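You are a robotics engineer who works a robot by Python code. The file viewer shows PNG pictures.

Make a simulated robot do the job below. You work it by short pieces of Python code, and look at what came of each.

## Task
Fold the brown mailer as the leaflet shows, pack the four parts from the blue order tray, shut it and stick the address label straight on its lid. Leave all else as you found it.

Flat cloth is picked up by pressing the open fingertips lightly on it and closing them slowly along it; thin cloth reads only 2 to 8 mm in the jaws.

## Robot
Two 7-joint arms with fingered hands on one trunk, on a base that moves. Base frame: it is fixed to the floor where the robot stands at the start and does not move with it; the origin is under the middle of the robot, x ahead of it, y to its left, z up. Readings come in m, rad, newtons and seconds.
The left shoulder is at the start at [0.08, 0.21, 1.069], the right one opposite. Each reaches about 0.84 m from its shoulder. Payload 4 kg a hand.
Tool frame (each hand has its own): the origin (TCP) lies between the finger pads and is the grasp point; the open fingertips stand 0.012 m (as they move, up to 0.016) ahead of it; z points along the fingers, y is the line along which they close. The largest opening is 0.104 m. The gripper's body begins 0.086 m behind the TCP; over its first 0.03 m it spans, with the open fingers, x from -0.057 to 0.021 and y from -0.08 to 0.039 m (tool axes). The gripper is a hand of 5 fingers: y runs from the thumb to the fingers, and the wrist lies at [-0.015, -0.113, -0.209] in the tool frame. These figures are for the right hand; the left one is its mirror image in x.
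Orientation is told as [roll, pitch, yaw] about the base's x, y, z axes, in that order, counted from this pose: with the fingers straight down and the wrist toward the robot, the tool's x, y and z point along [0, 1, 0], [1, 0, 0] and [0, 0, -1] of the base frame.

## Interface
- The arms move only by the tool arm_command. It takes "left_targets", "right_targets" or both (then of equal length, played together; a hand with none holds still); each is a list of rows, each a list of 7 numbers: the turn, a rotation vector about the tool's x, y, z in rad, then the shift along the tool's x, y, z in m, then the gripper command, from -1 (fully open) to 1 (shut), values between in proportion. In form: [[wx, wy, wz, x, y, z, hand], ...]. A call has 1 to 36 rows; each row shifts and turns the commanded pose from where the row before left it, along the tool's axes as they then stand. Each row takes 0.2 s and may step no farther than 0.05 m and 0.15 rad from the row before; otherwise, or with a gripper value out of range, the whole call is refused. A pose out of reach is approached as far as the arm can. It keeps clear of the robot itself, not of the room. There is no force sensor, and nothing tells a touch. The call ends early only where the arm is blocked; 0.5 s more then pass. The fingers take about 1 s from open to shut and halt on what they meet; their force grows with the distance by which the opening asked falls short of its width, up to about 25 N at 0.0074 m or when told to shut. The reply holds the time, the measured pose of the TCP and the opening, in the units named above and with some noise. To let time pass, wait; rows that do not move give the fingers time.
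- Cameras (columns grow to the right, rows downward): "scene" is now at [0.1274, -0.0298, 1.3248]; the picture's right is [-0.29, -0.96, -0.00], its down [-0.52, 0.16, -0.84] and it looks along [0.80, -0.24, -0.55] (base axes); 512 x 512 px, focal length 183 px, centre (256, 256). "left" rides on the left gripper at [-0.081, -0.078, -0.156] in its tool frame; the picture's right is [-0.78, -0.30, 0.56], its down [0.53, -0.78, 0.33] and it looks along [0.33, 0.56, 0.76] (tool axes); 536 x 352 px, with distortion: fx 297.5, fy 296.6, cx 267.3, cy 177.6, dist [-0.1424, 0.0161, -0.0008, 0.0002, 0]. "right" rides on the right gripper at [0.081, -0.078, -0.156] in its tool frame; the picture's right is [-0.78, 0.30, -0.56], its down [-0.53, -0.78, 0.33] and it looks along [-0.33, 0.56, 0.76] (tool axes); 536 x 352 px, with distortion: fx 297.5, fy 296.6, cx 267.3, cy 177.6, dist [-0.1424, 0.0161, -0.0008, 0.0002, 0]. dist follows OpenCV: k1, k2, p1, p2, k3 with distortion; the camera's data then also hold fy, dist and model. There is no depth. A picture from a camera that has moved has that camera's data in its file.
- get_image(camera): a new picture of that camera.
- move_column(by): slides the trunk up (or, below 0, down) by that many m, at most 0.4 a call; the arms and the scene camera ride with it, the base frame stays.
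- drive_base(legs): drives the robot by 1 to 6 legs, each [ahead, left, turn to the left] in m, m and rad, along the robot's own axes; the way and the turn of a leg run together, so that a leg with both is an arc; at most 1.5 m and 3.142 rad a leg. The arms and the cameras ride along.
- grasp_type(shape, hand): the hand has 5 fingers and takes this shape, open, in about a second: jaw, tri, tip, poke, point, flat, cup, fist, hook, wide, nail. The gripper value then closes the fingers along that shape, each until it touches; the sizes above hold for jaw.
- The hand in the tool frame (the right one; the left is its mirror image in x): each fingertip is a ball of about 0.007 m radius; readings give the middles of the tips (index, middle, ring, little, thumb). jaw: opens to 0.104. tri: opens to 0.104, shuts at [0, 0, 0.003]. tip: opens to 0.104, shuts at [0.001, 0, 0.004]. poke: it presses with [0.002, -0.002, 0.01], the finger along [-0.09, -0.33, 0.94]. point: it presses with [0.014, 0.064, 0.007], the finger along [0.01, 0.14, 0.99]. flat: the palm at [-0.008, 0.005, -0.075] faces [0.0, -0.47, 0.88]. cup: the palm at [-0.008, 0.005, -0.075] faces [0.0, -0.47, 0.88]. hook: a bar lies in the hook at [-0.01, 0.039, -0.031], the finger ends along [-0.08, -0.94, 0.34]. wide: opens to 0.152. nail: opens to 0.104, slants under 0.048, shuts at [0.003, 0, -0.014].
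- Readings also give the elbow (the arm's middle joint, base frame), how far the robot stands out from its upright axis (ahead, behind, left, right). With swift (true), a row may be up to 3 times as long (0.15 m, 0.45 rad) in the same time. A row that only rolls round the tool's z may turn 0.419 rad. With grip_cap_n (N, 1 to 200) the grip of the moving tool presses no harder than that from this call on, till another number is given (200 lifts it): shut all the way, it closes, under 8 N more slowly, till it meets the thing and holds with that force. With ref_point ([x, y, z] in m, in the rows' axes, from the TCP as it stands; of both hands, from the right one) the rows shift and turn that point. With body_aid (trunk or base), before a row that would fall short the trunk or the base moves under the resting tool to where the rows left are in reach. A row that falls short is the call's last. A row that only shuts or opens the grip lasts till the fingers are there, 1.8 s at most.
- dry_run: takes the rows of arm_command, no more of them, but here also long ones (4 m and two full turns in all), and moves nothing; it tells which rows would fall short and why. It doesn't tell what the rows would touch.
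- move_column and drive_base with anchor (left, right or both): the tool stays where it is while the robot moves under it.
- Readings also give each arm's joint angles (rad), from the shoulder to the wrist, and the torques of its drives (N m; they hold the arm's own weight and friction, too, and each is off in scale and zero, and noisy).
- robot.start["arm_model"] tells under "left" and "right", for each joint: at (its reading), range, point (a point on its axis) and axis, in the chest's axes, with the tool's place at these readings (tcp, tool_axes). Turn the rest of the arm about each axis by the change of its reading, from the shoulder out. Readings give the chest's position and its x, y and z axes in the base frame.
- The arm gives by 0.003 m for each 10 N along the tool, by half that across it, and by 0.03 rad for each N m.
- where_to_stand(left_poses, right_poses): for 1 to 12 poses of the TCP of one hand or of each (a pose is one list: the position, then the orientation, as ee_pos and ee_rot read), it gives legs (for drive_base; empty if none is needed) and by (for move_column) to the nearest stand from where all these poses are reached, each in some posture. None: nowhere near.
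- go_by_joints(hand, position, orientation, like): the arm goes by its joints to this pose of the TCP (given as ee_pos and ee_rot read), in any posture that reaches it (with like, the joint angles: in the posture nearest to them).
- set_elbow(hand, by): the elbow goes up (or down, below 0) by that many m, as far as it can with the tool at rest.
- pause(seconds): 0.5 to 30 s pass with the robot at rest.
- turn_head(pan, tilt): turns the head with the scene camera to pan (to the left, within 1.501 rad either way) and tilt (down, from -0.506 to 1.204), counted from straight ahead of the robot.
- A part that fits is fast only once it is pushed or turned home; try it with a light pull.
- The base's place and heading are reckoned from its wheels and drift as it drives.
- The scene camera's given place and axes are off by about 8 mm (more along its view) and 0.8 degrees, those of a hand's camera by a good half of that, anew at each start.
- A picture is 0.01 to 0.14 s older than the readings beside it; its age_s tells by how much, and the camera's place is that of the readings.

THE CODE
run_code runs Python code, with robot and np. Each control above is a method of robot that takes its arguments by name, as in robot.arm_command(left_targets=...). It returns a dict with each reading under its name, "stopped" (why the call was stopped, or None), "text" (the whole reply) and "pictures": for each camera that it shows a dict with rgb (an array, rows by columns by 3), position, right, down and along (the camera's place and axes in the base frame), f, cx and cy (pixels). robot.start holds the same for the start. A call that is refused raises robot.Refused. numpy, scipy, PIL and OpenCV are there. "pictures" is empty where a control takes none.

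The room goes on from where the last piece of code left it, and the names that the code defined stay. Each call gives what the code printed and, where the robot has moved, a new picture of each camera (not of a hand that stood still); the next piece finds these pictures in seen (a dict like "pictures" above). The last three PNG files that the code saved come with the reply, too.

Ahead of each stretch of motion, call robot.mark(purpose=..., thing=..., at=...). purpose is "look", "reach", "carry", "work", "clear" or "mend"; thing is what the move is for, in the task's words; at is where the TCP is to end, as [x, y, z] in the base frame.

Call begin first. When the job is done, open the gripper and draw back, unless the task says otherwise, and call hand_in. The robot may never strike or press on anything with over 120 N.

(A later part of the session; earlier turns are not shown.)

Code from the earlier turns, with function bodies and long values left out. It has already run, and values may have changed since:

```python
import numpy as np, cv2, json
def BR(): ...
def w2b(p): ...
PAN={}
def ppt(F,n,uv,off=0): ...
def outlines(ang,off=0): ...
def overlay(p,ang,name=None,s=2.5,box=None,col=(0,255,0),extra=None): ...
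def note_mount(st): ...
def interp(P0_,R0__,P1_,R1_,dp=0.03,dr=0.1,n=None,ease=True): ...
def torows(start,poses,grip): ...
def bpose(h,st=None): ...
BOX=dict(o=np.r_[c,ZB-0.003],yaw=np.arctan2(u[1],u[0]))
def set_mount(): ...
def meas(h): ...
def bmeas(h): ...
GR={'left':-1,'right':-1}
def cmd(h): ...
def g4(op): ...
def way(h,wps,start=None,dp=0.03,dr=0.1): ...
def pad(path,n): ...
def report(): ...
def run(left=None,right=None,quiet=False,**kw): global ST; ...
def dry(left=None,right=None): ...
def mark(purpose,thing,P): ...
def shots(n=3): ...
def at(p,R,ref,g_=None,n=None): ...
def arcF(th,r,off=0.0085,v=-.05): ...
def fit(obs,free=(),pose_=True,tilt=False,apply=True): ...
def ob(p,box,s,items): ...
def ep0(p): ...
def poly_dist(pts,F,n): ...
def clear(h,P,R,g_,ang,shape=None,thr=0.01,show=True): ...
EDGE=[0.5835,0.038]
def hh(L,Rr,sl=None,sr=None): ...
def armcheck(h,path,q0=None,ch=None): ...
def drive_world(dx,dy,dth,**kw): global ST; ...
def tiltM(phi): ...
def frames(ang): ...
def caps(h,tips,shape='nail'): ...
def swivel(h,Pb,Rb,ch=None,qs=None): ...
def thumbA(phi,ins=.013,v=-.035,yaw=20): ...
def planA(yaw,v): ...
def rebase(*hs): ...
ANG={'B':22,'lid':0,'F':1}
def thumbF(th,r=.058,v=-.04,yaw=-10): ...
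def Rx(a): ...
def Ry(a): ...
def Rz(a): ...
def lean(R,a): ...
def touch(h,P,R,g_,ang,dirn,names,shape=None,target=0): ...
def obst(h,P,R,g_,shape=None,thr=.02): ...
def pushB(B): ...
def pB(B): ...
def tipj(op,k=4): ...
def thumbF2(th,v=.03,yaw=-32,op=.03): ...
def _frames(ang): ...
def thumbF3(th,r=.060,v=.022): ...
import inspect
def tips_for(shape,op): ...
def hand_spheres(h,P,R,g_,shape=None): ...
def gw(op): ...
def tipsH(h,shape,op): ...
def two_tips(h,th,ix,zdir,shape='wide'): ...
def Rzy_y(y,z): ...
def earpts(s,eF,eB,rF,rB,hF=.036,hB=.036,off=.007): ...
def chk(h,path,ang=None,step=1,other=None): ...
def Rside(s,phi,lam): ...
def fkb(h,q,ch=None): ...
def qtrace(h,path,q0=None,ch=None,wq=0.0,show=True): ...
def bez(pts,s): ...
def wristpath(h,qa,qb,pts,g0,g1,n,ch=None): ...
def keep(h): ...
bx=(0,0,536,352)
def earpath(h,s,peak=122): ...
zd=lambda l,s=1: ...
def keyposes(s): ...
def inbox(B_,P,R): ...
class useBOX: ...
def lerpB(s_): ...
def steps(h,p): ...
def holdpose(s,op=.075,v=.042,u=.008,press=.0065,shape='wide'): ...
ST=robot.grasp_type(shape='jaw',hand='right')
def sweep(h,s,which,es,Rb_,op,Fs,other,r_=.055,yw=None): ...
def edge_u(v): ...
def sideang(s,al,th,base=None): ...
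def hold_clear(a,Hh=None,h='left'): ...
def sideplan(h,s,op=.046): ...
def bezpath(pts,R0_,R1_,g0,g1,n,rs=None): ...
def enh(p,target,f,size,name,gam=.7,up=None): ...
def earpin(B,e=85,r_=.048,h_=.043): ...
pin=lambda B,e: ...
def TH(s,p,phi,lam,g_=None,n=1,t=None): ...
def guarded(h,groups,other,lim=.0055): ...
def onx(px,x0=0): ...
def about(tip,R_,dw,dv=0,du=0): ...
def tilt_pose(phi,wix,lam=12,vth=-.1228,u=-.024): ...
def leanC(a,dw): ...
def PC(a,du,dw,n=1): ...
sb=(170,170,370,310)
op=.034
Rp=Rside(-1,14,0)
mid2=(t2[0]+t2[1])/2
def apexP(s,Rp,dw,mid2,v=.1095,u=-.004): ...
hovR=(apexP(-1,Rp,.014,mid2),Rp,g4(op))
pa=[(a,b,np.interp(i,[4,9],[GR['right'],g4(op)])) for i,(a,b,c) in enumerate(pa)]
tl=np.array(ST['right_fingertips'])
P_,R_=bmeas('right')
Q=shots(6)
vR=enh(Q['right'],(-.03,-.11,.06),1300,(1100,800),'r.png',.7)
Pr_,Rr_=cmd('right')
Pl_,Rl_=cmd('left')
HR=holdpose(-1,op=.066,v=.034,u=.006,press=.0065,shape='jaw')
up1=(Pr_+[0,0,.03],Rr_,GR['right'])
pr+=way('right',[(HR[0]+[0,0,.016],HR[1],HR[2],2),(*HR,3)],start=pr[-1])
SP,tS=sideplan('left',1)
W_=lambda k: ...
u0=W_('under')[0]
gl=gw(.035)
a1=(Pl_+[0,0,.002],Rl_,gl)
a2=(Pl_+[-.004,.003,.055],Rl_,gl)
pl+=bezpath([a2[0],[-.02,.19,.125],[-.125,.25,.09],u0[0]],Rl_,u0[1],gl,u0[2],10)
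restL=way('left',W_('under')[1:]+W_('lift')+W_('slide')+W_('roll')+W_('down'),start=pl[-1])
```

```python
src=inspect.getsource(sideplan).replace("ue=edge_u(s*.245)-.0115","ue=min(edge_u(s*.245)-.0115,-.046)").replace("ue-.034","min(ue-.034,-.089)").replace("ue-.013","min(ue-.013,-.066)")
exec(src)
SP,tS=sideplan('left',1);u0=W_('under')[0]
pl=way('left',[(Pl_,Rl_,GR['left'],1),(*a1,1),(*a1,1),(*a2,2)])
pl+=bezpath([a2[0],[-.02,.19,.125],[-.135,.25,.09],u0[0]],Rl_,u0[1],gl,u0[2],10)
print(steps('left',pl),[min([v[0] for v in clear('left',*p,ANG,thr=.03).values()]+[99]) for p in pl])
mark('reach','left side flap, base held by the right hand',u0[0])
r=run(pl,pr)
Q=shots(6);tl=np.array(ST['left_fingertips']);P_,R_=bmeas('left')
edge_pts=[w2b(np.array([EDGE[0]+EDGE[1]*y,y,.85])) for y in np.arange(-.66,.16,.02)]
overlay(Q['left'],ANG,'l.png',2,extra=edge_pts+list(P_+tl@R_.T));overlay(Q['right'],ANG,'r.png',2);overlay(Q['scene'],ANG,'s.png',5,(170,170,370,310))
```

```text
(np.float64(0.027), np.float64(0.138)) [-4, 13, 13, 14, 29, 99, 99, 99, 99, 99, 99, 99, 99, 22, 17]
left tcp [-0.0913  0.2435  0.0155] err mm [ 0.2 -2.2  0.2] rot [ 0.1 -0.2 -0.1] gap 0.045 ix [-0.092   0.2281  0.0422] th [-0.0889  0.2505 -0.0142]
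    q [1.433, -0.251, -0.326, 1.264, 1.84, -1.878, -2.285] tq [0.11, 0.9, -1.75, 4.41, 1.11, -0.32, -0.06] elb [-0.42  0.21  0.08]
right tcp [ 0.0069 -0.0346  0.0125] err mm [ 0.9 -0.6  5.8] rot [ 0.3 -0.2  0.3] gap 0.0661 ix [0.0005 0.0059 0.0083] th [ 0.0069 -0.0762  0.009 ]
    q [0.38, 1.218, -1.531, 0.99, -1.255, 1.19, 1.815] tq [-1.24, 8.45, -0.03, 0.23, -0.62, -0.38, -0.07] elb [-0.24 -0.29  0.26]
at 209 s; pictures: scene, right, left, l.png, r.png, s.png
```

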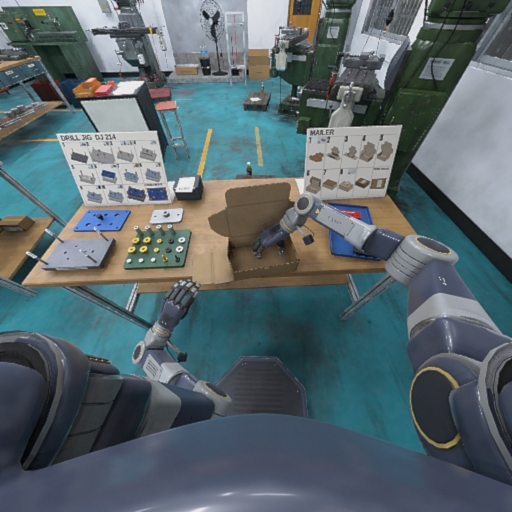

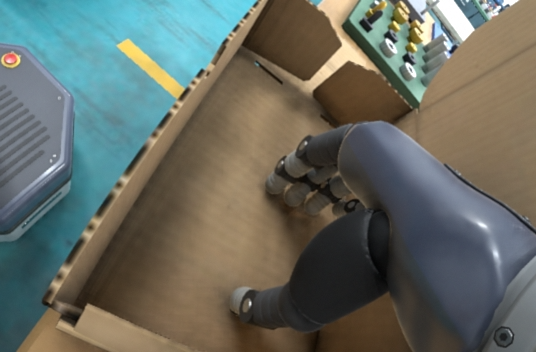

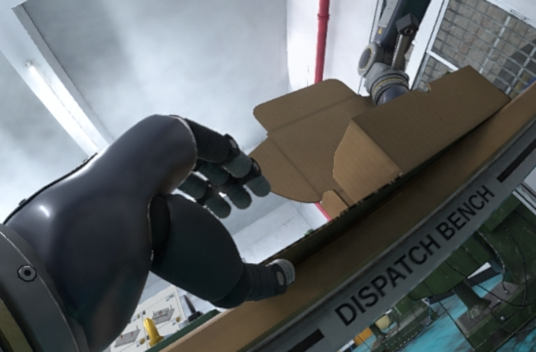

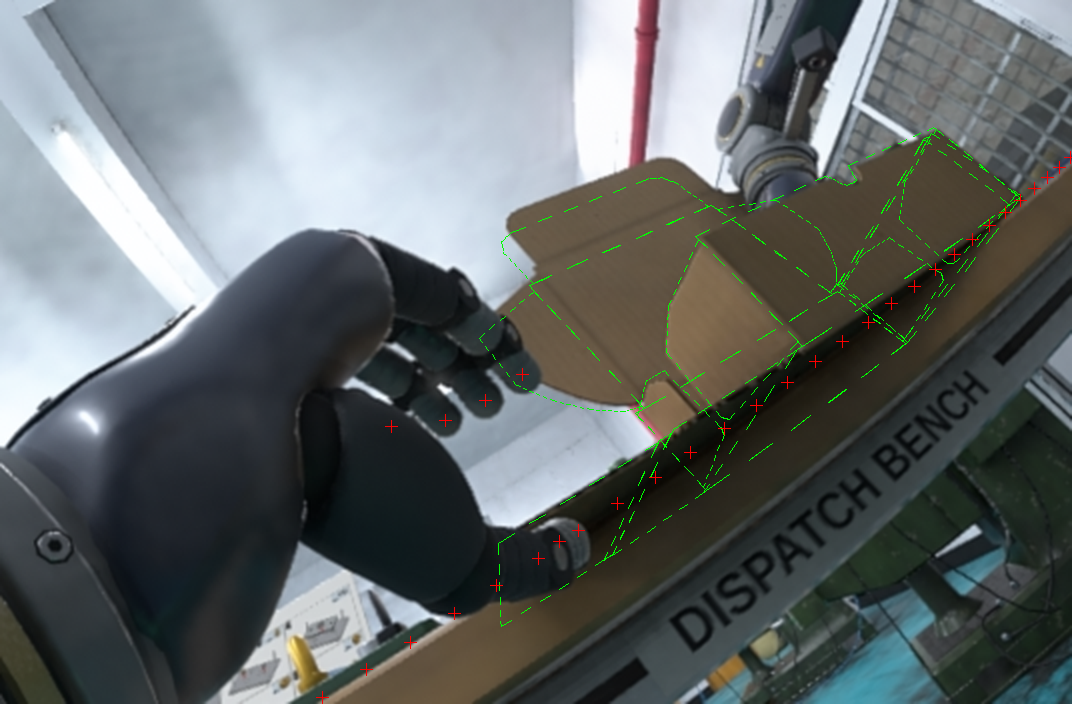

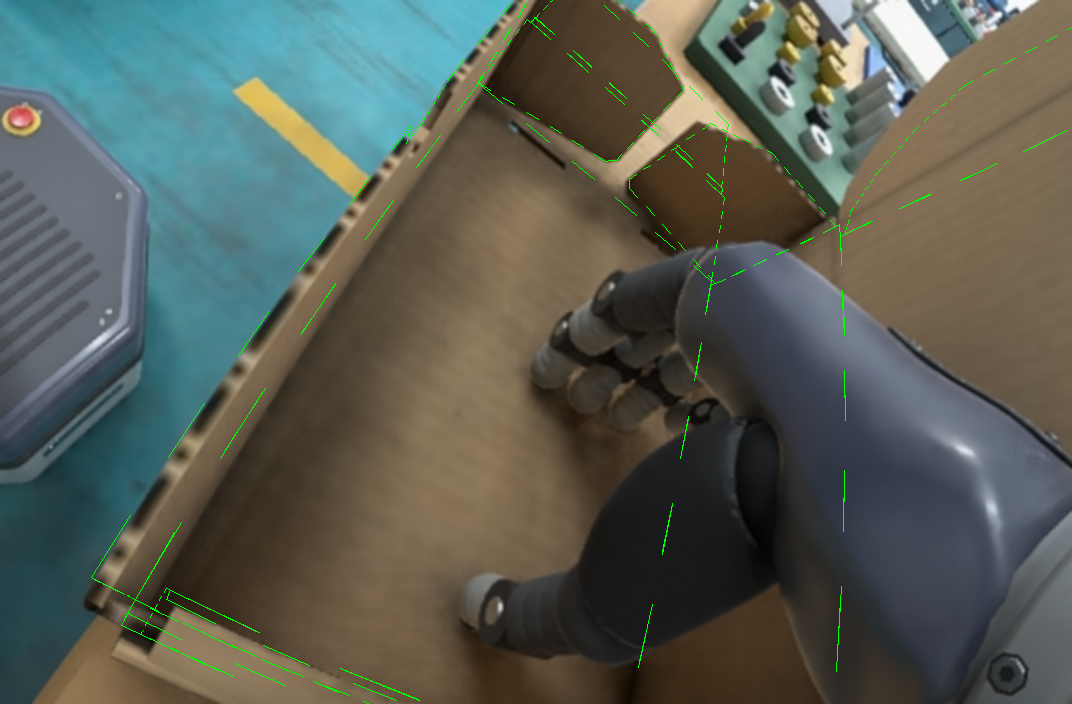

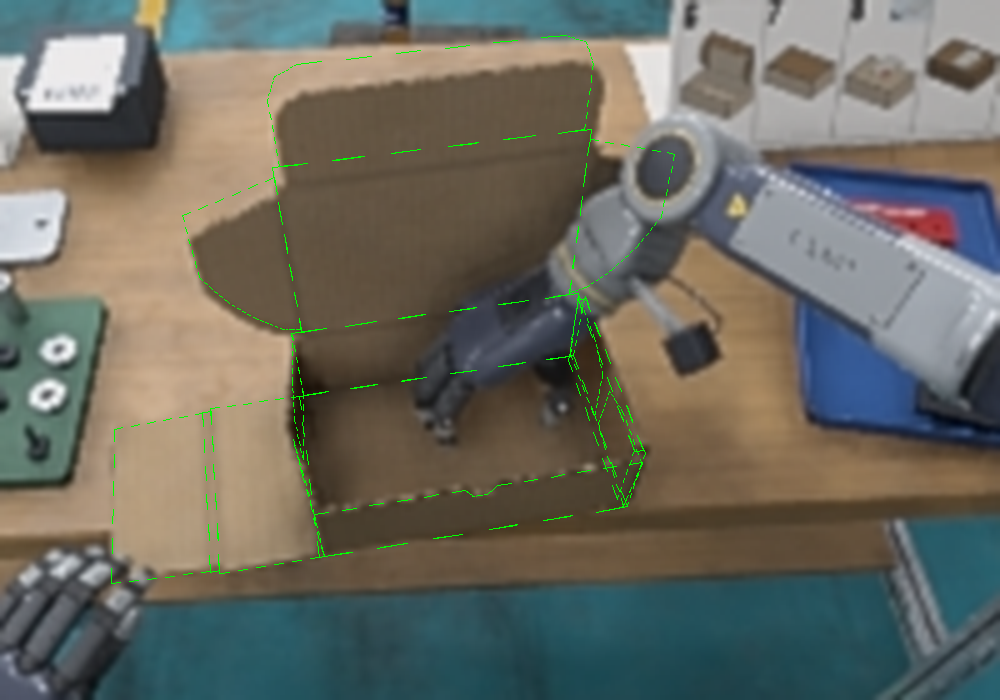

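```python
ANG.update(B=91)
obs=ob(Q['right'],bx,2,[((114,657),'SR',(-.0746,-.187),-.001),((92,602),'F',(-.146,-.112),0),((300,277),'F',((-.146,-.02),(-.146,-.1)),0),((683,90),'eFL',(-.1275,.1825),0),((700,122),'eBL',(.1275,.1825),0),((513,127),'base',(-.055,.109)),((564,165),'base',(-.0245,.109)),((836,220),'B',(.1453,.112),0)])
obs+=ob(Q['left'],bx,2,[((705,237),'F',(-.146,.112),0),((938,133),'F',(-.146,-.112),0),((805,346),'F',(-.0746,.112),0),((590,187),'tuck',((.357,-.05),(.357,.05)),0),((667,353),'eFL',(-.1275,.1825),0)])
obs+=ob(Q['scene'],sb,5,[((440,78),'tuck',((.357,-.05),(.357,.05)),0),((190,243),'dL',(.263,.167),0),((113,428),'IL',(.0685,.263))])
fit(obs,('B','F','eFL','eBL'));print(BOX,ANG);report()
overlay(Q['left'],ANG,'l.png',2);overlay(Q['right'],ANG,'r.png',2)
F_=frames(ANG);print('back ear peak',ppt(F_,'eBL',(.1403,.157)),'front ear peak',ppt(F_,'eFL',(-.1403,.157)))
```

```text
shift mm (box) [ 1.1 -2.7 -0. ] dyaw 0.07 tilt [ 0. -0.] {'B': np.float64(90.5), 'F': np.float64(85.1), 'eFL': np.float64(80.7), 'eBL': np.float64(78.4)} res [ 0.9 -0.1 -1.4  0.2  1.5  0.7  0.5 -0.6 -0.4 -1.5 -2.2 -0.2  0.8 -0.8
  0.9 -3.  -0.6 -1.6 -2.5  0.5 -0.4 -1.3 -0.5  0.1 -1.5 -0.7 -2.7  0.9
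 -0.2]
{'o': array([ 0.63301063, -0.26422888,  0.84990399]), 'yaw': np.float64(0.09765448685648263)} {'B': np.float64(90.48840113938664), 'lid': 0, 'F': np.float64(85.06711824548485), 'dL': 0, 'tuck': 0, 'eFL': np.float64(80.6636340136223), 'eBL': np.float64(78.3635967982325), 'eFR': 90, 'eBR': 90, 'SR': 90, 'TR': 85, 'IR': 95}
left tcp [-0.0921  0.2462  0.0155] err mm [ 0.2 -2.2  0.2] rot [ 0.1 -0.2 -0.1] gap 0.045 ix [-0.0927  0.2309  0.0422] th [-0.0896  0.2533 -0.0142]
    q [1.433, -0.251, -0.326, 1.264, 1.84, -1.878, -2.285] tq [0.11, 0.9, -1.75, 4.41, 1.11, -0.32, -0.06] elb [-0.42  0.21  0.08]
right tcp [ 0.0058 -0.032   0.0125] err mm [ 0.9 -0.6  5.8] rot [ 0.3 -0.2  0.3] gap 0.0661 ix [-0.0006  0.0085  0.0083] th [ 0.0058 -0.0736  0.009 ]
    q [0.38, 1.218, -1.531, 0.99, -1.255, 1.19, 1.815] tq [-1.24, 8.45, -0.03, 0.23, -0.62, -0.38, -0.07] elb [-0.24 -0.29  0.26]
back ear peak [0.02996644 0.12107651 0.06682191] front ear peak [-0.03601004  0.11930036  0.07077489]
at 209 s; pictures: l.png, r.png
```

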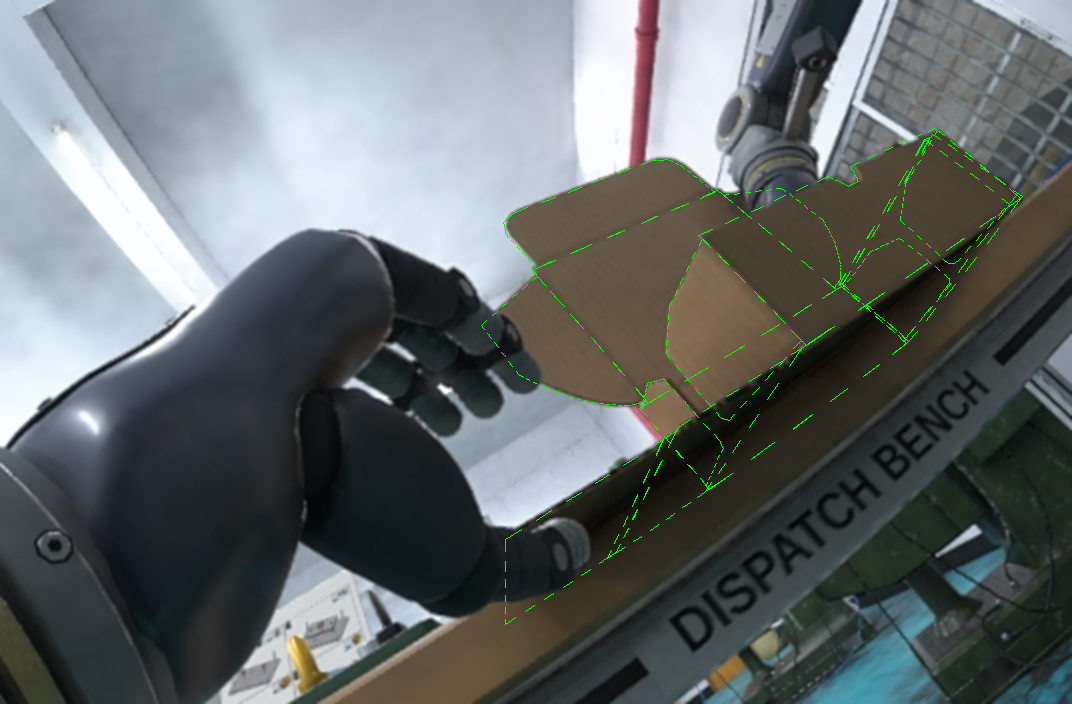

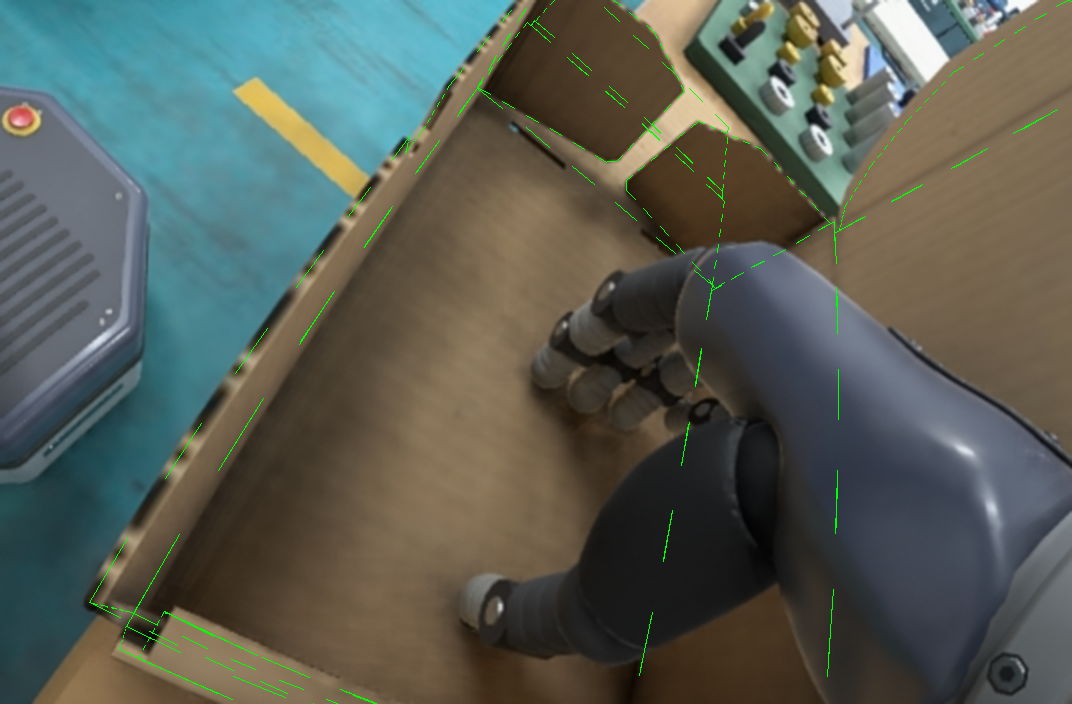

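```python
import inspect
rebase('left')
SP,tS=sideplan('left',1)
for k in SP:
    print(k)
    for w,a in SP[k]:
        R_=w[1]
        print('  ',np.round(w[0],4),'th',np.round(w[0]+R_@tS[4],4),'ix',np.round(w[0]+R_@tS[0],4),w[2:],{n:round(float(a[n]),0) for n in ('SL','TL','IL') if n in a})
print(cmd('left'),GR)
Q=shots(3)
overlay(Q['scene'],ANG,'a.png',5,sb)
overlay(Q['left'],ANG,'b.png',2)
overlay(Q['right'],ANG,'c.png',2)
```

```text
under
   [-0.0915  0.2456  0.0154] th [-0.089  0.252 -0.014] ix [-0.0921  0.2304  0.0422] (0.39473684210526316, 1) {'SL': 0.0, 'TL': 0.0, 'IL': 0.0}
   [-0.0685  0.2426  0.0159] th [-0.066   0.249  -0.0135] ix [-0.0691  0.2274  0.0427] (0.39473684210526316, 1) {'SL': 0.0, 'TL': 0.0, 'IL': 0.0}
   [-0.0485  0.2421  0.0174] th [-0.046   0.2485 -0.012 ] ix [-0.0491  0.2269  0.0442] (0.39473684210526316, 1) {'SL': 0.0, 'TL': 0.0, 'IL': 0.0}
lift
   [-0.0485  0.2428  0.0288] th [-0.046   0.249  -0.0006] ix [-0.0491  0.2277  0.0557] (0.39473684210526316, 1) {'SL': 1.0, 'TL': 2.0, 'IL': 2.0}
   [-0.0485  0.2424  0.0478] th [-0.046   0.2481  0.0182] ix [-0.0491  0.2278  0.0749] (0.39473684210526316, 1) {'SL': 6.0, 'TL': 6.0, 'IL': 6.0}
   [-0.0465  0.2372  0.073 ] th [-0.044   0.242   0.0433] ix [-0.0472  0.2235  0.1006] (0.39473684210526316, 1) {'SL': 14.0, 'TL': 9.0, 'IL': 9.0}
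   [-0.0425  0.2262  0.0987] th [-0.04    0.2298  0.0688] ix [-0.0432  0.2135  0.1268] (0.39473684210526316, 1) {'SL': 24.0, 'TL': 12.0, 'IL': 12.0}
   [-0.0374  0.2101  0.1214] th [-0.035   0.2125  0.0914] ix [-0.0383  0.1986  0.15  ] (0.39473684210526316, 1) {'SL': 35.0, 'TL': 13.0, 'IL': 13.0}
   [-0.0424  0.1906  0.1392] th [-0.04    0.1917  0.1092] ix [-0.0434  0.1803  0.1683] (0.39473684210526316, 1) {'SL': 46.0, 'TL': 14.0, 'IL': 14.0}
   [-0.0374  0.169   0.1521] th [-0.035   0.1688  0.122 ] ix [-0.0384  0.1599  0.1815] (0.39473684210526316, 1) {'SL': 57.0, 'TL': 14.0, 'IL': 14.0}
   [-0.0323  0.1452  0.16  ] th [-0.03    0.1438  0.13  ] ix [-0.0335  0.1374  0.1899] (0.39473684210526316, 1) {'SL': 68.0, 'TL': 15.0, 'IL': 15.0}
   [-0.0293  0.1215  0.163 ] th [-0.027   0.1187  0.133 ] ix [-0.0306  0.1149  0.1931] (0.39473684210526316, 1) {'SL': 79.0, 'TL': 15.0, 'IL': 15.0}
slide
   [-0.0273  0.1213  0.1418] th [-0.025  0.117  0.112] ix [-0.0287  0.1164  0.1722] (0.39473684210526316, 1) {'SL': 84.0, 'TL': 12.0, 'IL': 12.0}
   [-0.0252  0.1304  0.1177] th [-0.023   0.1255  0.088 ] ix [-0.0268  0.1261  0.1482] (0.39473684210526316, 1) {'SL': 86.0, 'TL': 8.0, 'IL': 8.0}
   [-0.0231  0.1299  0.096 ] th [-0.021  0.127  0.066] ix [-0.025   0.1235  0.1261] (0.39473684210526316, 1) {'SL': 87.0, 'TL': 6.0, 'IL': 6.0}
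roll
   [-0.0201  0.1261  0.0921] th [-0.018   0.1268  0.062 ] ix [-0.0221  0.1161  0.1212] (0.39473684210526316, 1) {'SL': 89.0, 'TL': 7.0, 'IL': 7.0}
   [-0.02    0.122   0.0917] th [-0.018   0.1268  0.062 ] ix [-0.0222  0.108   0.1192] (0.39473684210526316, 1) {'SL': 89.0, 'TL': 13.0, 'IL': 13.0}
   [-0.0199  0.1179  0.0908] th [-0.018   0.1268  0.062 ] ix [-0.0223  0.1004  0.116 ] (0.39473684210526316, 1) {'SL': 89.0, 'TL': 19.0, 'IL': 19.0}
   [-0.0198  0.1141  0.0893] th [-0.018   0.1268  0.062 ] ix [-0.0225  0.0933  0.1119] (0.39473684210526316, 1) {'SL': 89.0, 'TL': 25.0, 'IL': 25.0}
   [-0.0197  0.1104  0.0868] th [-0.018   0.1268  0.0615] ix [-0.0226  0.0868  0.1064] (0.39473684210526316, 1) {'SL': 89.0, 'TL': 31.0, 'IL': 31.0}
   [-0.0196  0.1071  0.0833] th [-0.018   0.1268  0.0605] ix [-0.0228  0.0811  0.0995] (0.39473684210526316, 1) {'SL': 89.0, 'TL': 36.0, 'IL': 36.0}
   [-0.0195  0.1042  0.0789] th [-0.018   0.1268  0.059 ] ix [-0.023   0.0762  0.0915] (0.39473684210526316, 1) {'SL': 89.0, 'TL': 42.0, 'IL': 42.0}
   [-0.0193  0.1017  0.0732] th [-0.018   0.1268  0.0565] ix [-0.0232  0.0723  0.0819] (0.39473684210526316, 1) {'SL': 89.0, 'TL': 48.0, 'IL': 48.0}
   [-0.0191  0.0996  0.0661] th [-0.018   0.1268  0.053 ] ix [-0.0233  0.0694  0.0708] (0.39473684210526316, 1) {'SL': 89.0, 'TL': 55.0, 'IL': 55.0}
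   [-0.019   0.0981  0.0577] th [-0.018   0.1268  0.0485] ix [-0.0235  0.0676  0.0584] (0.39473684210526316, 1) {'SL': 89.0, 'TL': 61.0, 'IL': 61.0}
   [-0.0188  0.0971  0.0482] th [-0.018   0.1268  0.043 ] ix [-0.0236  0.0668  0.0449] (0.39473684210526316, 1) {'SL': 89.0, 'TL': 67.0, 'IL': 67.0}
down
   [-0.015   0.1032  0.0402] th [-0.0143  0.1332  0.0371] ix [-0.02    0.0732  0.035 ] (0.39473684210526316, 1) {'SL': 89.0, 'TL': 74.0, 'IL': 74.0}
   [-0.015   0.1114  0.0356] th [-0.0143  0.1414  0.0325] ix [-0.02    0.0814  0.0304] (0.39473684210526316, 1) {'SL': 89.0, 'TL': 78.0, 'IL': 78.0}
   [-0.015   0.1191  0.0331] th [-0.0143  0.1491  0.0299] ix [-0.02    0.0891  0.0279] (0.39473684210526316, 1) {'SL': 89.0, 'TL': 83.0, 'IL': 83.0}
(array([-0.09207112,  0.24624734,  0.01554034]), array([[ 0.6176834 , -0.0039639 ,  0.78641687],
       [ 0.75491326, -0.27725418, -0.59433669],
       [ 0.22039326,  0.96078843, -0.1682629 ]])) {'left': 0.39473684210526316, 'right': -0.2692307692307694}
at 209 s; pictures: a.png, b.png, c.png
```

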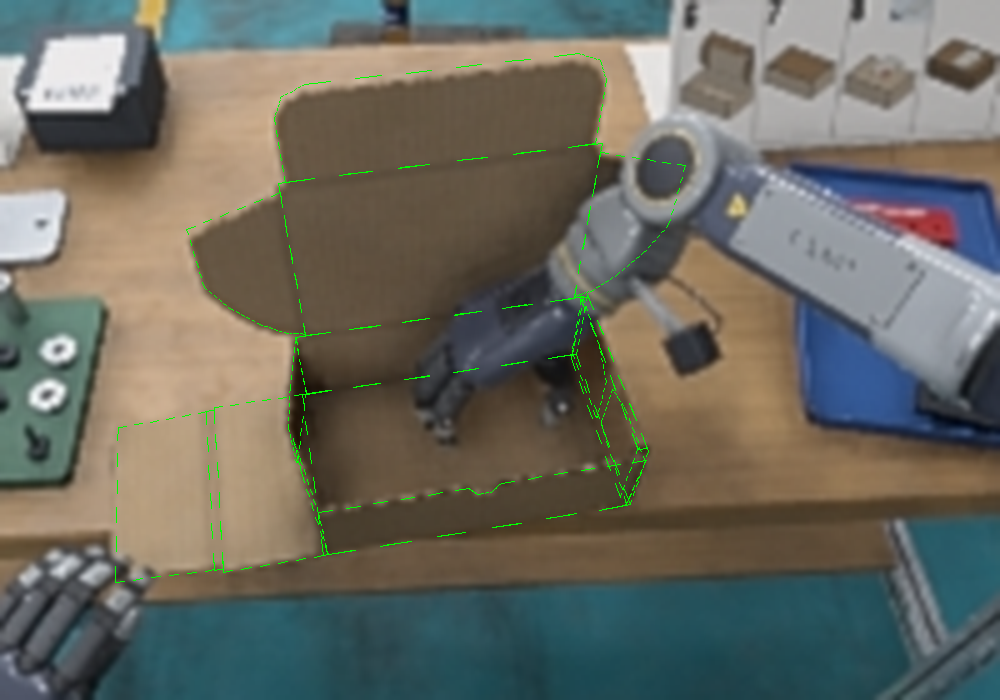

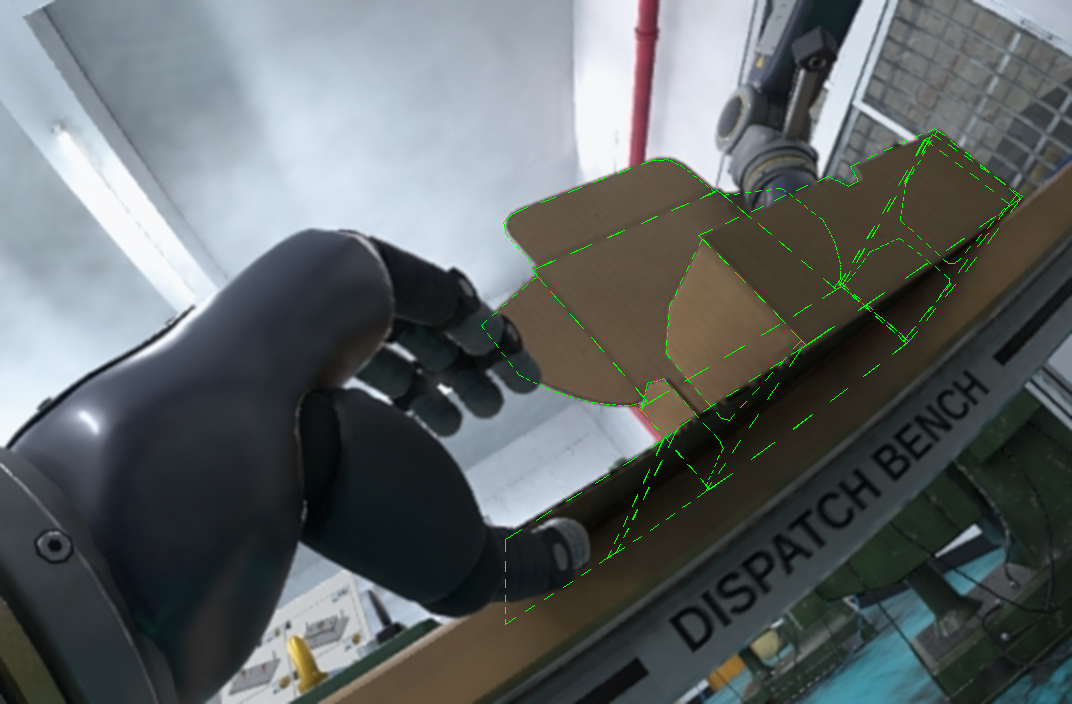

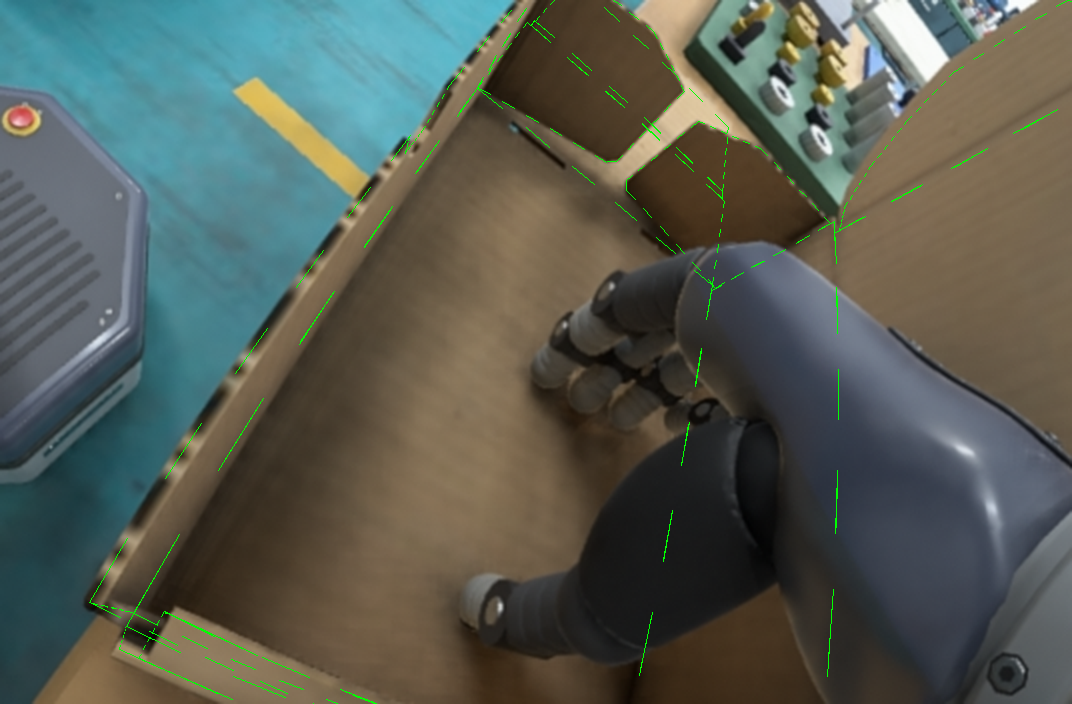

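```python
p=way('left',W_('under')[1:]+W_('lift')+W_('slide'))
print(len(p),steps('left',p))
mark('work','left side wall of the mailer',p[-1][0])
run(left=p,right=keep('right'))
Q=shots(3)
A=dict(ANG);A.update(SP['slide'][-1][1]);A.update({k:ANG[k] for k in('F','B','SR','TR','IR')});print(A)
overlay(Q['scene'],A,'a.png',5,sb)
overlay(Q['left'],A,'b.png',2)
overlay(Q['right'],A,'c.png',2)
```

```text
14 (np.float64(0.028), np.float64(0.078))
left tcp [-0.0223  0.134   0.0957] err mm [ 0.8  4.1 -0.3] rot [-0.1 -0.1 -0.1] gap 0.046 ix [-0.0242  0.1275  0.1257] th [-0.0204  0.1296  0.0637]
    q [1.424, -0.22, -0.915, 1.295, 2.173, -1.478, -2.169] tq [-0.62, -0.5, -1.89, 5.67, 0.59, -0.49, 0.02] elb [-0.42  0.23  0.08]
right tcp [ 0.0066 -0.0326  0.013 ] err mm [ 1.7 -1.2  6.3] rot [ 0.2 -0.4  0.4] gap 0.0654 ix [0.0002 0.0079 0.0088] th [ 0.0066 -0.0741  0.0096]
    q [0.386, 1.218, -1.532, 0.998, -1.257, 1.187, 1.817] tq [-1.29, 7.67, -0.17, 0.46, -0.6, -0.31, 0.03] elb [-0.25 -0.29  0.27]
{'B': np.float64(90.48840113938664), 'lid': 0, 'F': np.float64(85.06711824548485), 'dL': 0, 'tuck': 0, 'eFL': 89, 'eBL': 89, 'eFR': 90, 'eBR': 90, 'SR': 90, 'TR': 85, 'IR': 95, 'SL': 87, 'TL': 6.0, 'IL': 6.0}
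at 212 s; pictures: scene, left, a.png, b.png, c.png
```

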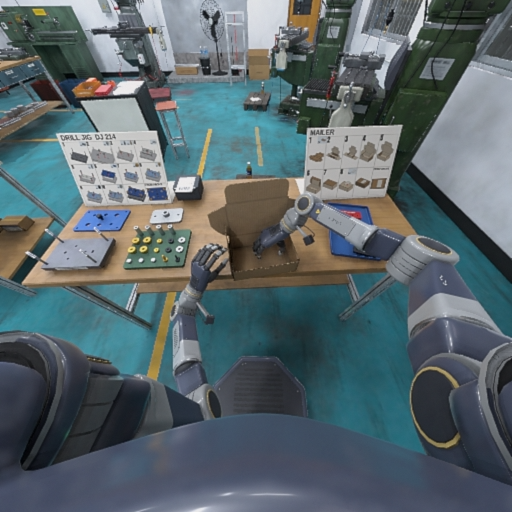

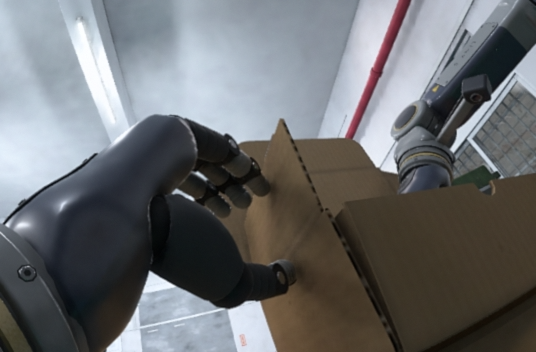

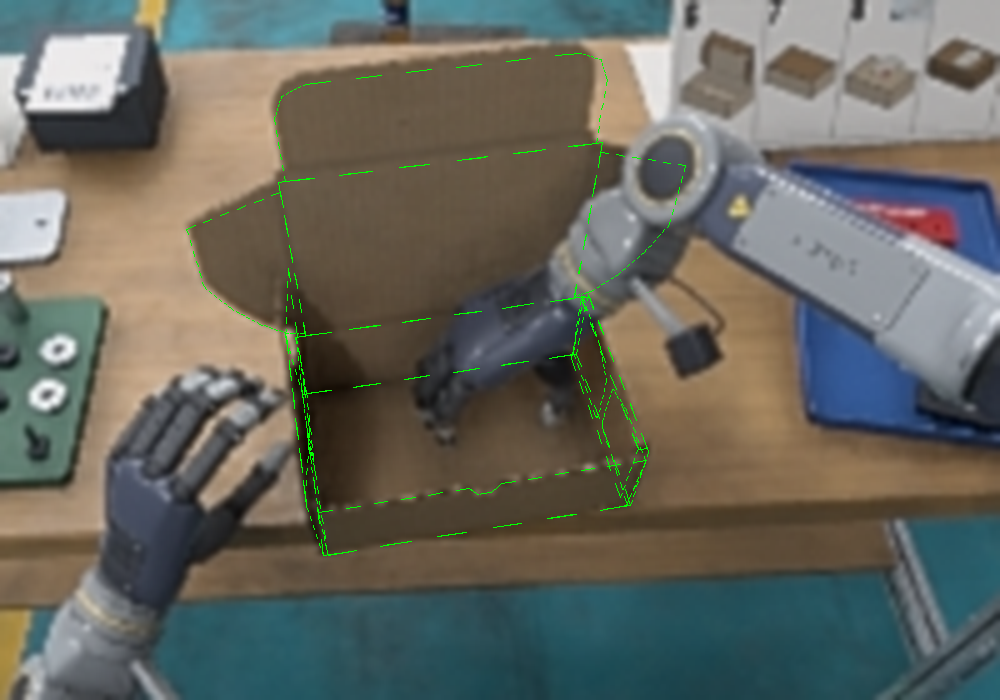

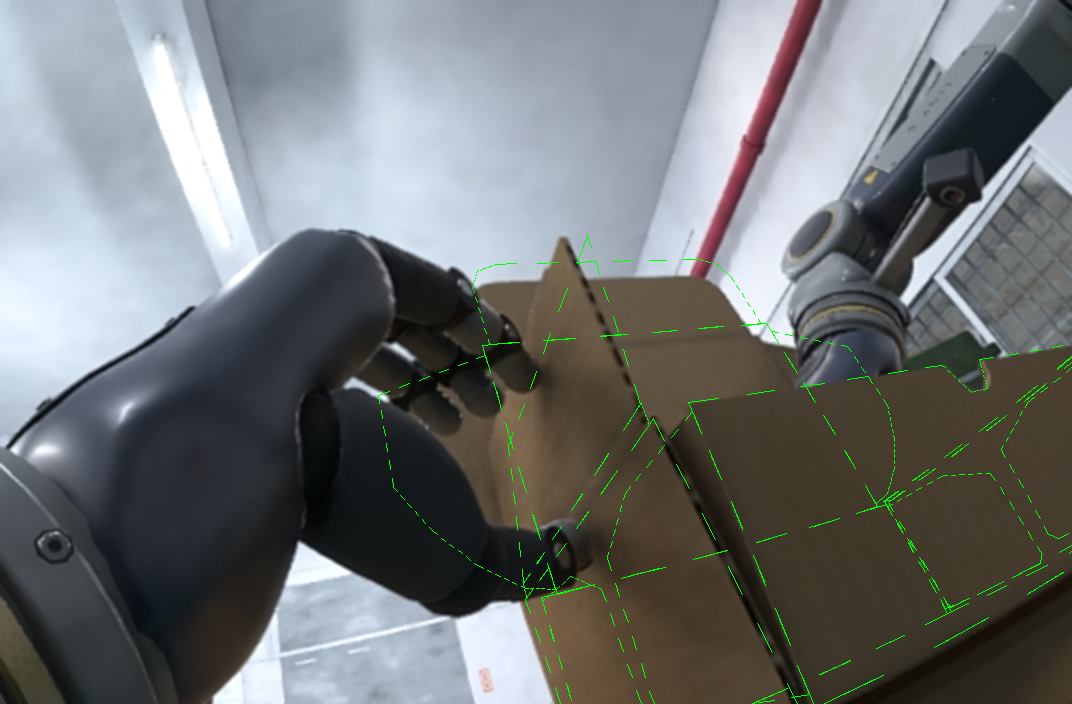

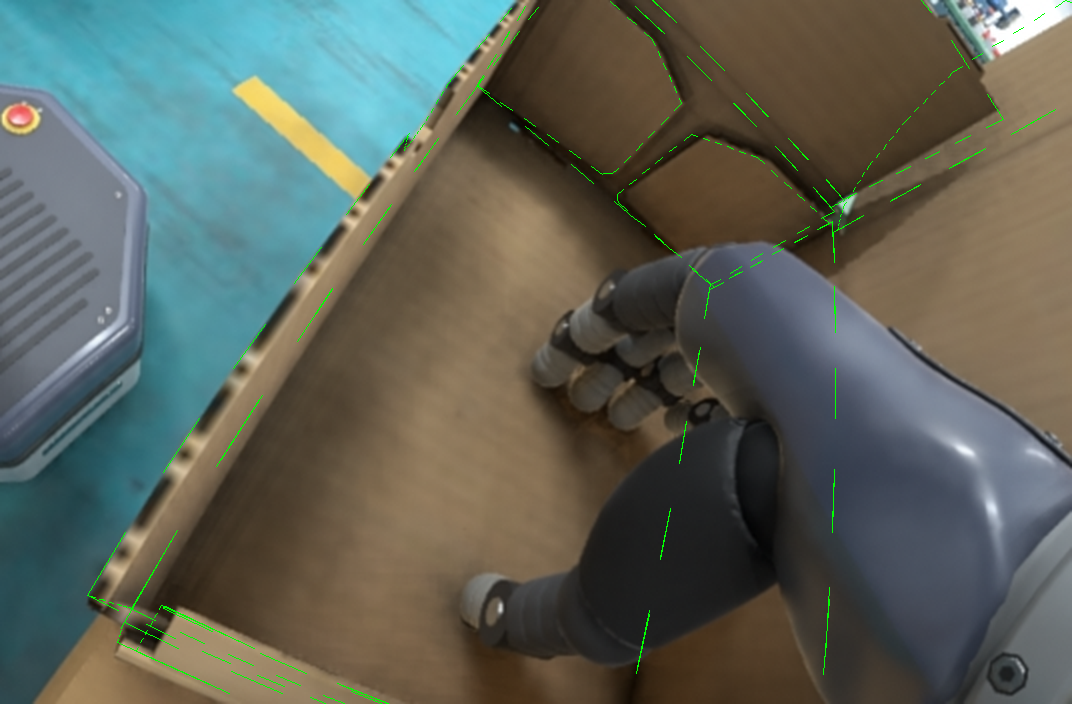

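```python
ANG.update({k:A[k] for k in('SL','TL','IL','eFL','eBL')})
O=outlines(ANG)
for n in('SL','TL','IL','dL','lid'): print(n,np.round(O[n],4).tolist())
v1=enh(Q['left'],(-.05,.115,.08),700,(900,900),'a.png',.6)
v2=enh(Q['right'],(.06,.115,.09),900,(900,900),'b.png',.6)
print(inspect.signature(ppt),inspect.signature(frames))
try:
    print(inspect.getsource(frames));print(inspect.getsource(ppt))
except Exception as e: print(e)
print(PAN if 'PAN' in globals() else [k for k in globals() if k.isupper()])
```

```text
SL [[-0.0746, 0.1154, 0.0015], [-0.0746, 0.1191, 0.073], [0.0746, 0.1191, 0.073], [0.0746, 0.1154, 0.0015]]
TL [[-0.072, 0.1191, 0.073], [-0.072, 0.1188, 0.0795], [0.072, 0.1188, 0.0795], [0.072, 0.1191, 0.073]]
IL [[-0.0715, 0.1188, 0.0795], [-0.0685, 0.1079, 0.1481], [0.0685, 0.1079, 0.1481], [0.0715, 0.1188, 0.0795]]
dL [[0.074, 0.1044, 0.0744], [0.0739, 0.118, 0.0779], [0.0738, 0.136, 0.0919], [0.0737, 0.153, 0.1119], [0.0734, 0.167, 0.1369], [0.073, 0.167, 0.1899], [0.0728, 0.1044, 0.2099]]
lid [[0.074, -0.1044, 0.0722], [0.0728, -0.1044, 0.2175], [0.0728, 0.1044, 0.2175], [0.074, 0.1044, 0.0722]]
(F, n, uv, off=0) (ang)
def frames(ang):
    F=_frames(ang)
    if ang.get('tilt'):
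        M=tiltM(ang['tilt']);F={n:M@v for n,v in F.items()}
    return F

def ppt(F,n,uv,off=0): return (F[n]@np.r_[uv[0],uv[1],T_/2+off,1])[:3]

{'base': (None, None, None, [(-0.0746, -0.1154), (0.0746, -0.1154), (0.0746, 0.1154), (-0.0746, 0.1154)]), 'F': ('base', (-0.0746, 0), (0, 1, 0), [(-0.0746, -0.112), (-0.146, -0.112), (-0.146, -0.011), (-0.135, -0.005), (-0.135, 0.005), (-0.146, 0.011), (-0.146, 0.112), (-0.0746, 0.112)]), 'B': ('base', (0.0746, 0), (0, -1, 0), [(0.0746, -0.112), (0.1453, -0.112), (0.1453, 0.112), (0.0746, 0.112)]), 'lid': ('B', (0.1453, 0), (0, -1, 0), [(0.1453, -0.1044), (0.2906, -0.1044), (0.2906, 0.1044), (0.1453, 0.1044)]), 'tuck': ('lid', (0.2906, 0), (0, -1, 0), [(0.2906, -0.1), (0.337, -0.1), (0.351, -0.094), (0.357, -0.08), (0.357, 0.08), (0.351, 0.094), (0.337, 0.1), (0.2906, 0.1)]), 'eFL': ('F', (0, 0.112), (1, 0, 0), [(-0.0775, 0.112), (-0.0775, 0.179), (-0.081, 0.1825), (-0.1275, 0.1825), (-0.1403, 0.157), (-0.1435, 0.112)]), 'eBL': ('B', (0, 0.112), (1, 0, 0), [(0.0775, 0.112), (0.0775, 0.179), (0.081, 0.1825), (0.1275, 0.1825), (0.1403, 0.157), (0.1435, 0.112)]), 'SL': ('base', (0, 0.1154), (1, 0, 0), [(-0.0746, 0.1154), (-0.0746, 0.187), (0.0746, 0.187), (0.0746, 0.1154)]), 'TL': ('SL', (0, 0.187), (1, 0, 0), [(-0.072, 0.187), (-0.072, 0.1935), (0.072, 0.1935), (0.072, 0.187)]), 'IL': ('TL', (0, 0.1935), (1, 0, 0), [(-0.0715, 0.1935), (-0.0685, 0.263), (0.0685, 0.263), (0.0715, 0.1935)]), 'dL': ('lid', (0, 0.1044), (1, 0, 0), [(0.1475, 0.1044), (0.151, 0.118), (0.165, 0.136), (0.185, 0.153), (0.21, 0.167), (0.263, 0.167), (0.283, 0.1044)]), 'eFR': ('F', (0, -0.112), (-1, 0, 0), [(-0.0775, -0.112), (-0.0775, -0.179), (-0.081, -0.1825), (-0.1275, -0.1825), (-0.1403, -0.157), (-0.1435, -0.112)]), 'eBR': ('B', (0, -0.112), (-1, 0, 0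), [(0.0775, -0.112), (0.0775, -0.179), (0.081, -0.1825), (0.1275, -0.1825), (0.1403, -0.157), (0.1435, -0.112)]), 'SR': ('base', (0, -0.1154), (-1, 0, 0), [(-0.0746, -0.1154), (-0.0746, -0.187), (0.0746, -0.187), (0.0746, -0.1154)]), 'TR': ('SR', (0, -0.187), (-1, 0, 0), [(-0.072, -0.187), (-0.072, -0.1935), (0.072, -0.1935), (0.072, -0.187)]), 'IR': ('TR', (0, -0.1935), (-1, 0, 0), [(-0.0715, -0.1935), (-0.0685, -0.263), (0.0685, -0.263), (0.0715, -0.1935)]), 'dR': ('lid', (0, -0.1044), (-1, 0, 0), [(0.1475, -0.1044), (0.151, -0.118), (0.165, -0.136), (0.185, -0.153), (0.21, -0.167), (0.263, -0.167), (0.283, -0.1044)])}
at 212 s; pictures: a.png, b.png
```

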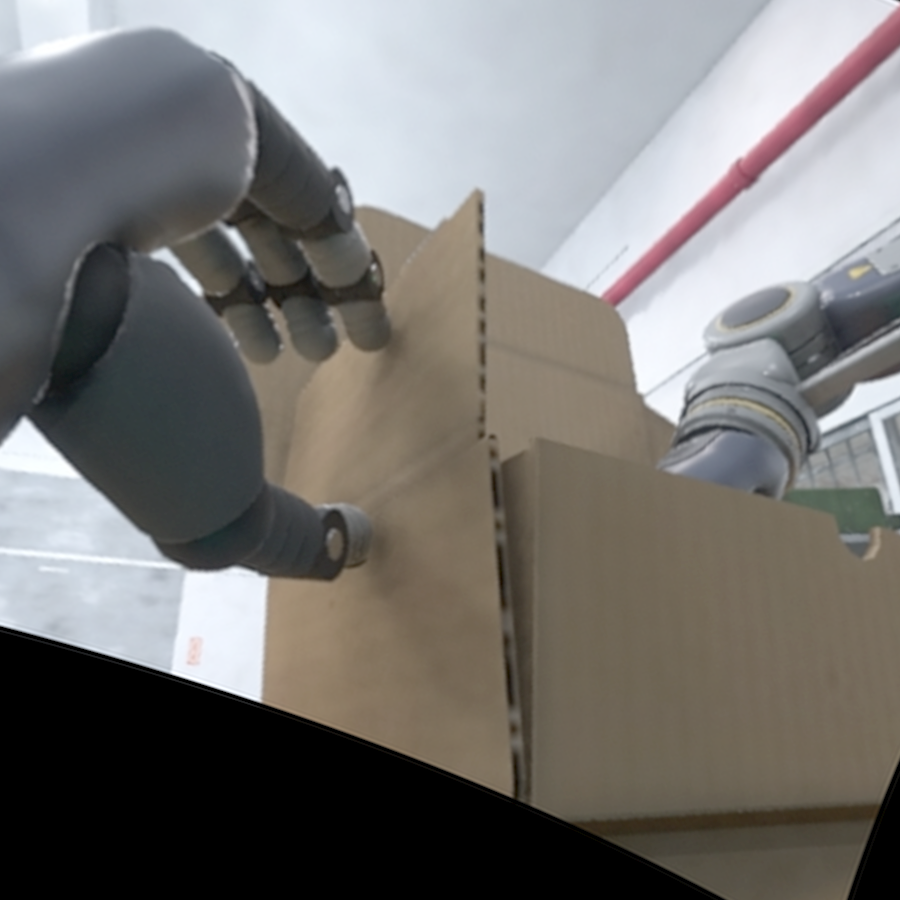

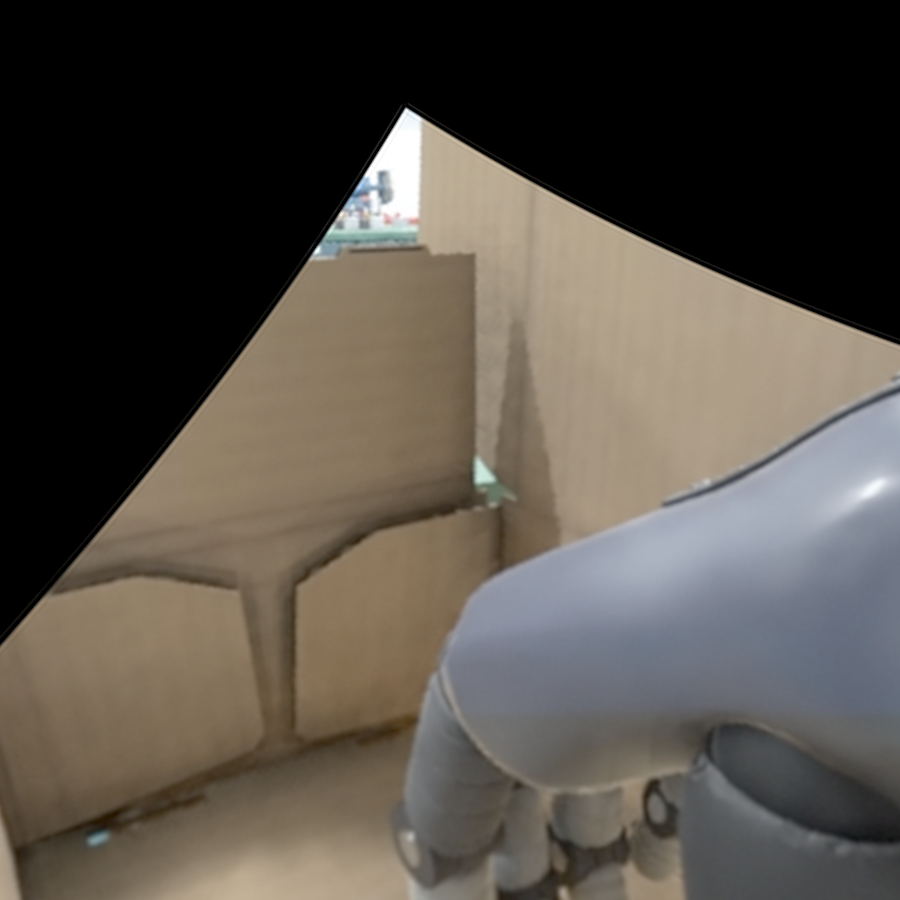

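```python
obs=[(v1,np.array([481,189.]),'IL',(-.0685,.263),0),(v1,np.array([492,437.]),'SL',(-.0746,.187),0),(v1,np.array([537,438.]),'F',(-.146,.112),-.0013),
(v1,np.array([833,514.]),'F',(-.146,.011),-.0013),(v1,np.array([640,395.]),'lid',(.2906,-.1044),.0013),(v1,np.array([531,780.]),'F',((-.08,.112),(-.14,.112)),-.0013),(v1,np.array([518,780.]),'SL',((-.0746,.12),(-.0746,.18)),0),
(v2,np.array([475,254.]),'IL',(.0685,.263),.0013),(v2,np.array([499,506.]),'B',(.1453,.112),.0013)]
obs+=ob(Q['scene'],sb,5,[((628,507),'base',(-.0746,-.1154),0),((185,228),'dL',(.263,.167)),((598,130),'lid',(.2906,-.1044))])
fit(obs,('SL','IL','lid','F','B'),apply=False)
fit(obs,('SL','IL','lid','F','B'),tilt=True,apply=False)
```

```text
shift mm (box) [-0.  -0.4 -0. ] dyaw -0.34 tilt [-0. -0.] {'SL': np.float64(87.3), 'IL': np.float64(-1.5), 'lid': np.float64(-4.4), 'F': np.float64(85.5), 'B': np.float64(89.0)} res [-0.9 -1.4 -0.4  0.9 -0.3 -3.1 -1.7 -2.3  1.1  1.1 -5.9  2.5  3.5 -3.7
 -1.1 -5.3  0.6 -0.2  0.6 -2.6 -0.1 -0.2]
shift mm (box) [-0.9  0.8 -1.2] dyaw -0.2 tilt [-0.   0.2] {'SL': np.float64(87.7), 'IL': np.float64(-1.6), 'lid': np.float64(-1.2), 'F': np.float64(85.4), 'B': np.float64(87.2)} res [-0.1 -0.6 -0.2  2.9 -1.  -1.8 -0.4 -0.5  1.1  1.3 -5.3  3.6  0.3  1.2
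 -0.5 -2.8  0.3  0.1  0.2 -1.9 -0.5  0.4]
at 212 s; pictures: none, as the robot has not moved
```

```python
print(ST['text'][:2500])
```

```text
time: 212.4
left_ee_pos: [0.5979, -0.132, 0.9449]
left_ee_rot: [-2.55, -1.552, 1.791]
left_finger_gap: 0.046
left_shape: wide
left_fingertips: [[-0.0061, 0.0299, 0.0041], [0.0113, 0.0296, 0.0043], [0.028, 0.0293, 0.0003], [0.0426, 0.0315, -0.0127], [-0.0011, -0.032, 0.004]]
left_joint angles: [1.424, -0.22, -0.915, 1.295, 2.173, -1.478, -2.169]
left_joint torques: [-0.62, -0.5, -1.89, 5.67, 0.59, -0.49, 0.02]
left_elbow: [0.1904, -0.0801, 0.9271]
right_ee_pos: [0.6428, -0.2973, 0.8653]
right_ee_rot: [-0.005, -0.004, 1.672]
right_finger_gap: 0.0654
right_shape: jaw
right_fingertips: [[0.0062, 0.0405, 0.0044], [-0.0103, 0.0402, 0.0037], [-0.0271, 0.0399, 0.0], [-0.0416, 0.0421, -0.0118], [0.0002, -0.0416, 0.0033]]
right_joint angles: [0.386, 1.218, -1.532, 0.998, -1.257, 1.187, 1.817]
right_joint torques: [-1.29, 7.67, -0.17, 0.46, -0.6, -0.31, 0.03]
right_elbow: [0.4171, -0.5753, 1.1154]
left joints allow a turn about the tool's z of: [1.396, -1.047]
right joints allow a turn about the tool's z of: [0.698, -1.047]
trunk travel left (down, up): [-0.595, 0.245]
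robot x, y, heading: [0.1234, -0.2067, -0.106]
stands out: [0.613, 0.27, 0.32, 0.405]
chest position: [0.125, -0.2086, 1.2188]
chest axes: [[0.9946, -0.1034, -0.0008], [0.1034, 0.9946, 0.0004], [0.0007, -0.0005, 1.0]]
head pan, tilt: [-0.002, 0.949]
at 212 s; pictures: none, as the robot has not moved
```

```python
rebase('left')
RW=W_('roll')
mark('work','left inner wall of the mailer',RW[-1][0])
ok=guarded('left',[RW[:7],RW[7:9]],keep('right'))
Q=shots(3)
A=dict(ANG);A.update(SL=89,TL=55,IL=55,lid=-3,B=88.5)
overlay(Q['scene'],A,'a.png',5,sb)
overlay(Q['left'],A,'b.png',2)
overlay(Q['right'],A,'c.png',2)
```

```text
err [-0.9 -2.5  1. ] gap 0.046 ix [-0.0237  0.0738  0.0923] th [-0.019   0.126   0.0596] tq [0.43, 1.94, -0.84, 4.92, 0.87, 0.02, 0.0]
err [-2.2 -3.5 -0.5] gap 0.0467 ix [-0.0265  0.0666  0.0702] th [-0.0201  0.125   0.0528] tq [0.55, 3.54, 0.18, 4.56, 0.71, 0.37, 0.01]
at 215 s; pictures: scene, right, left, a.png, b.png, c.png
```

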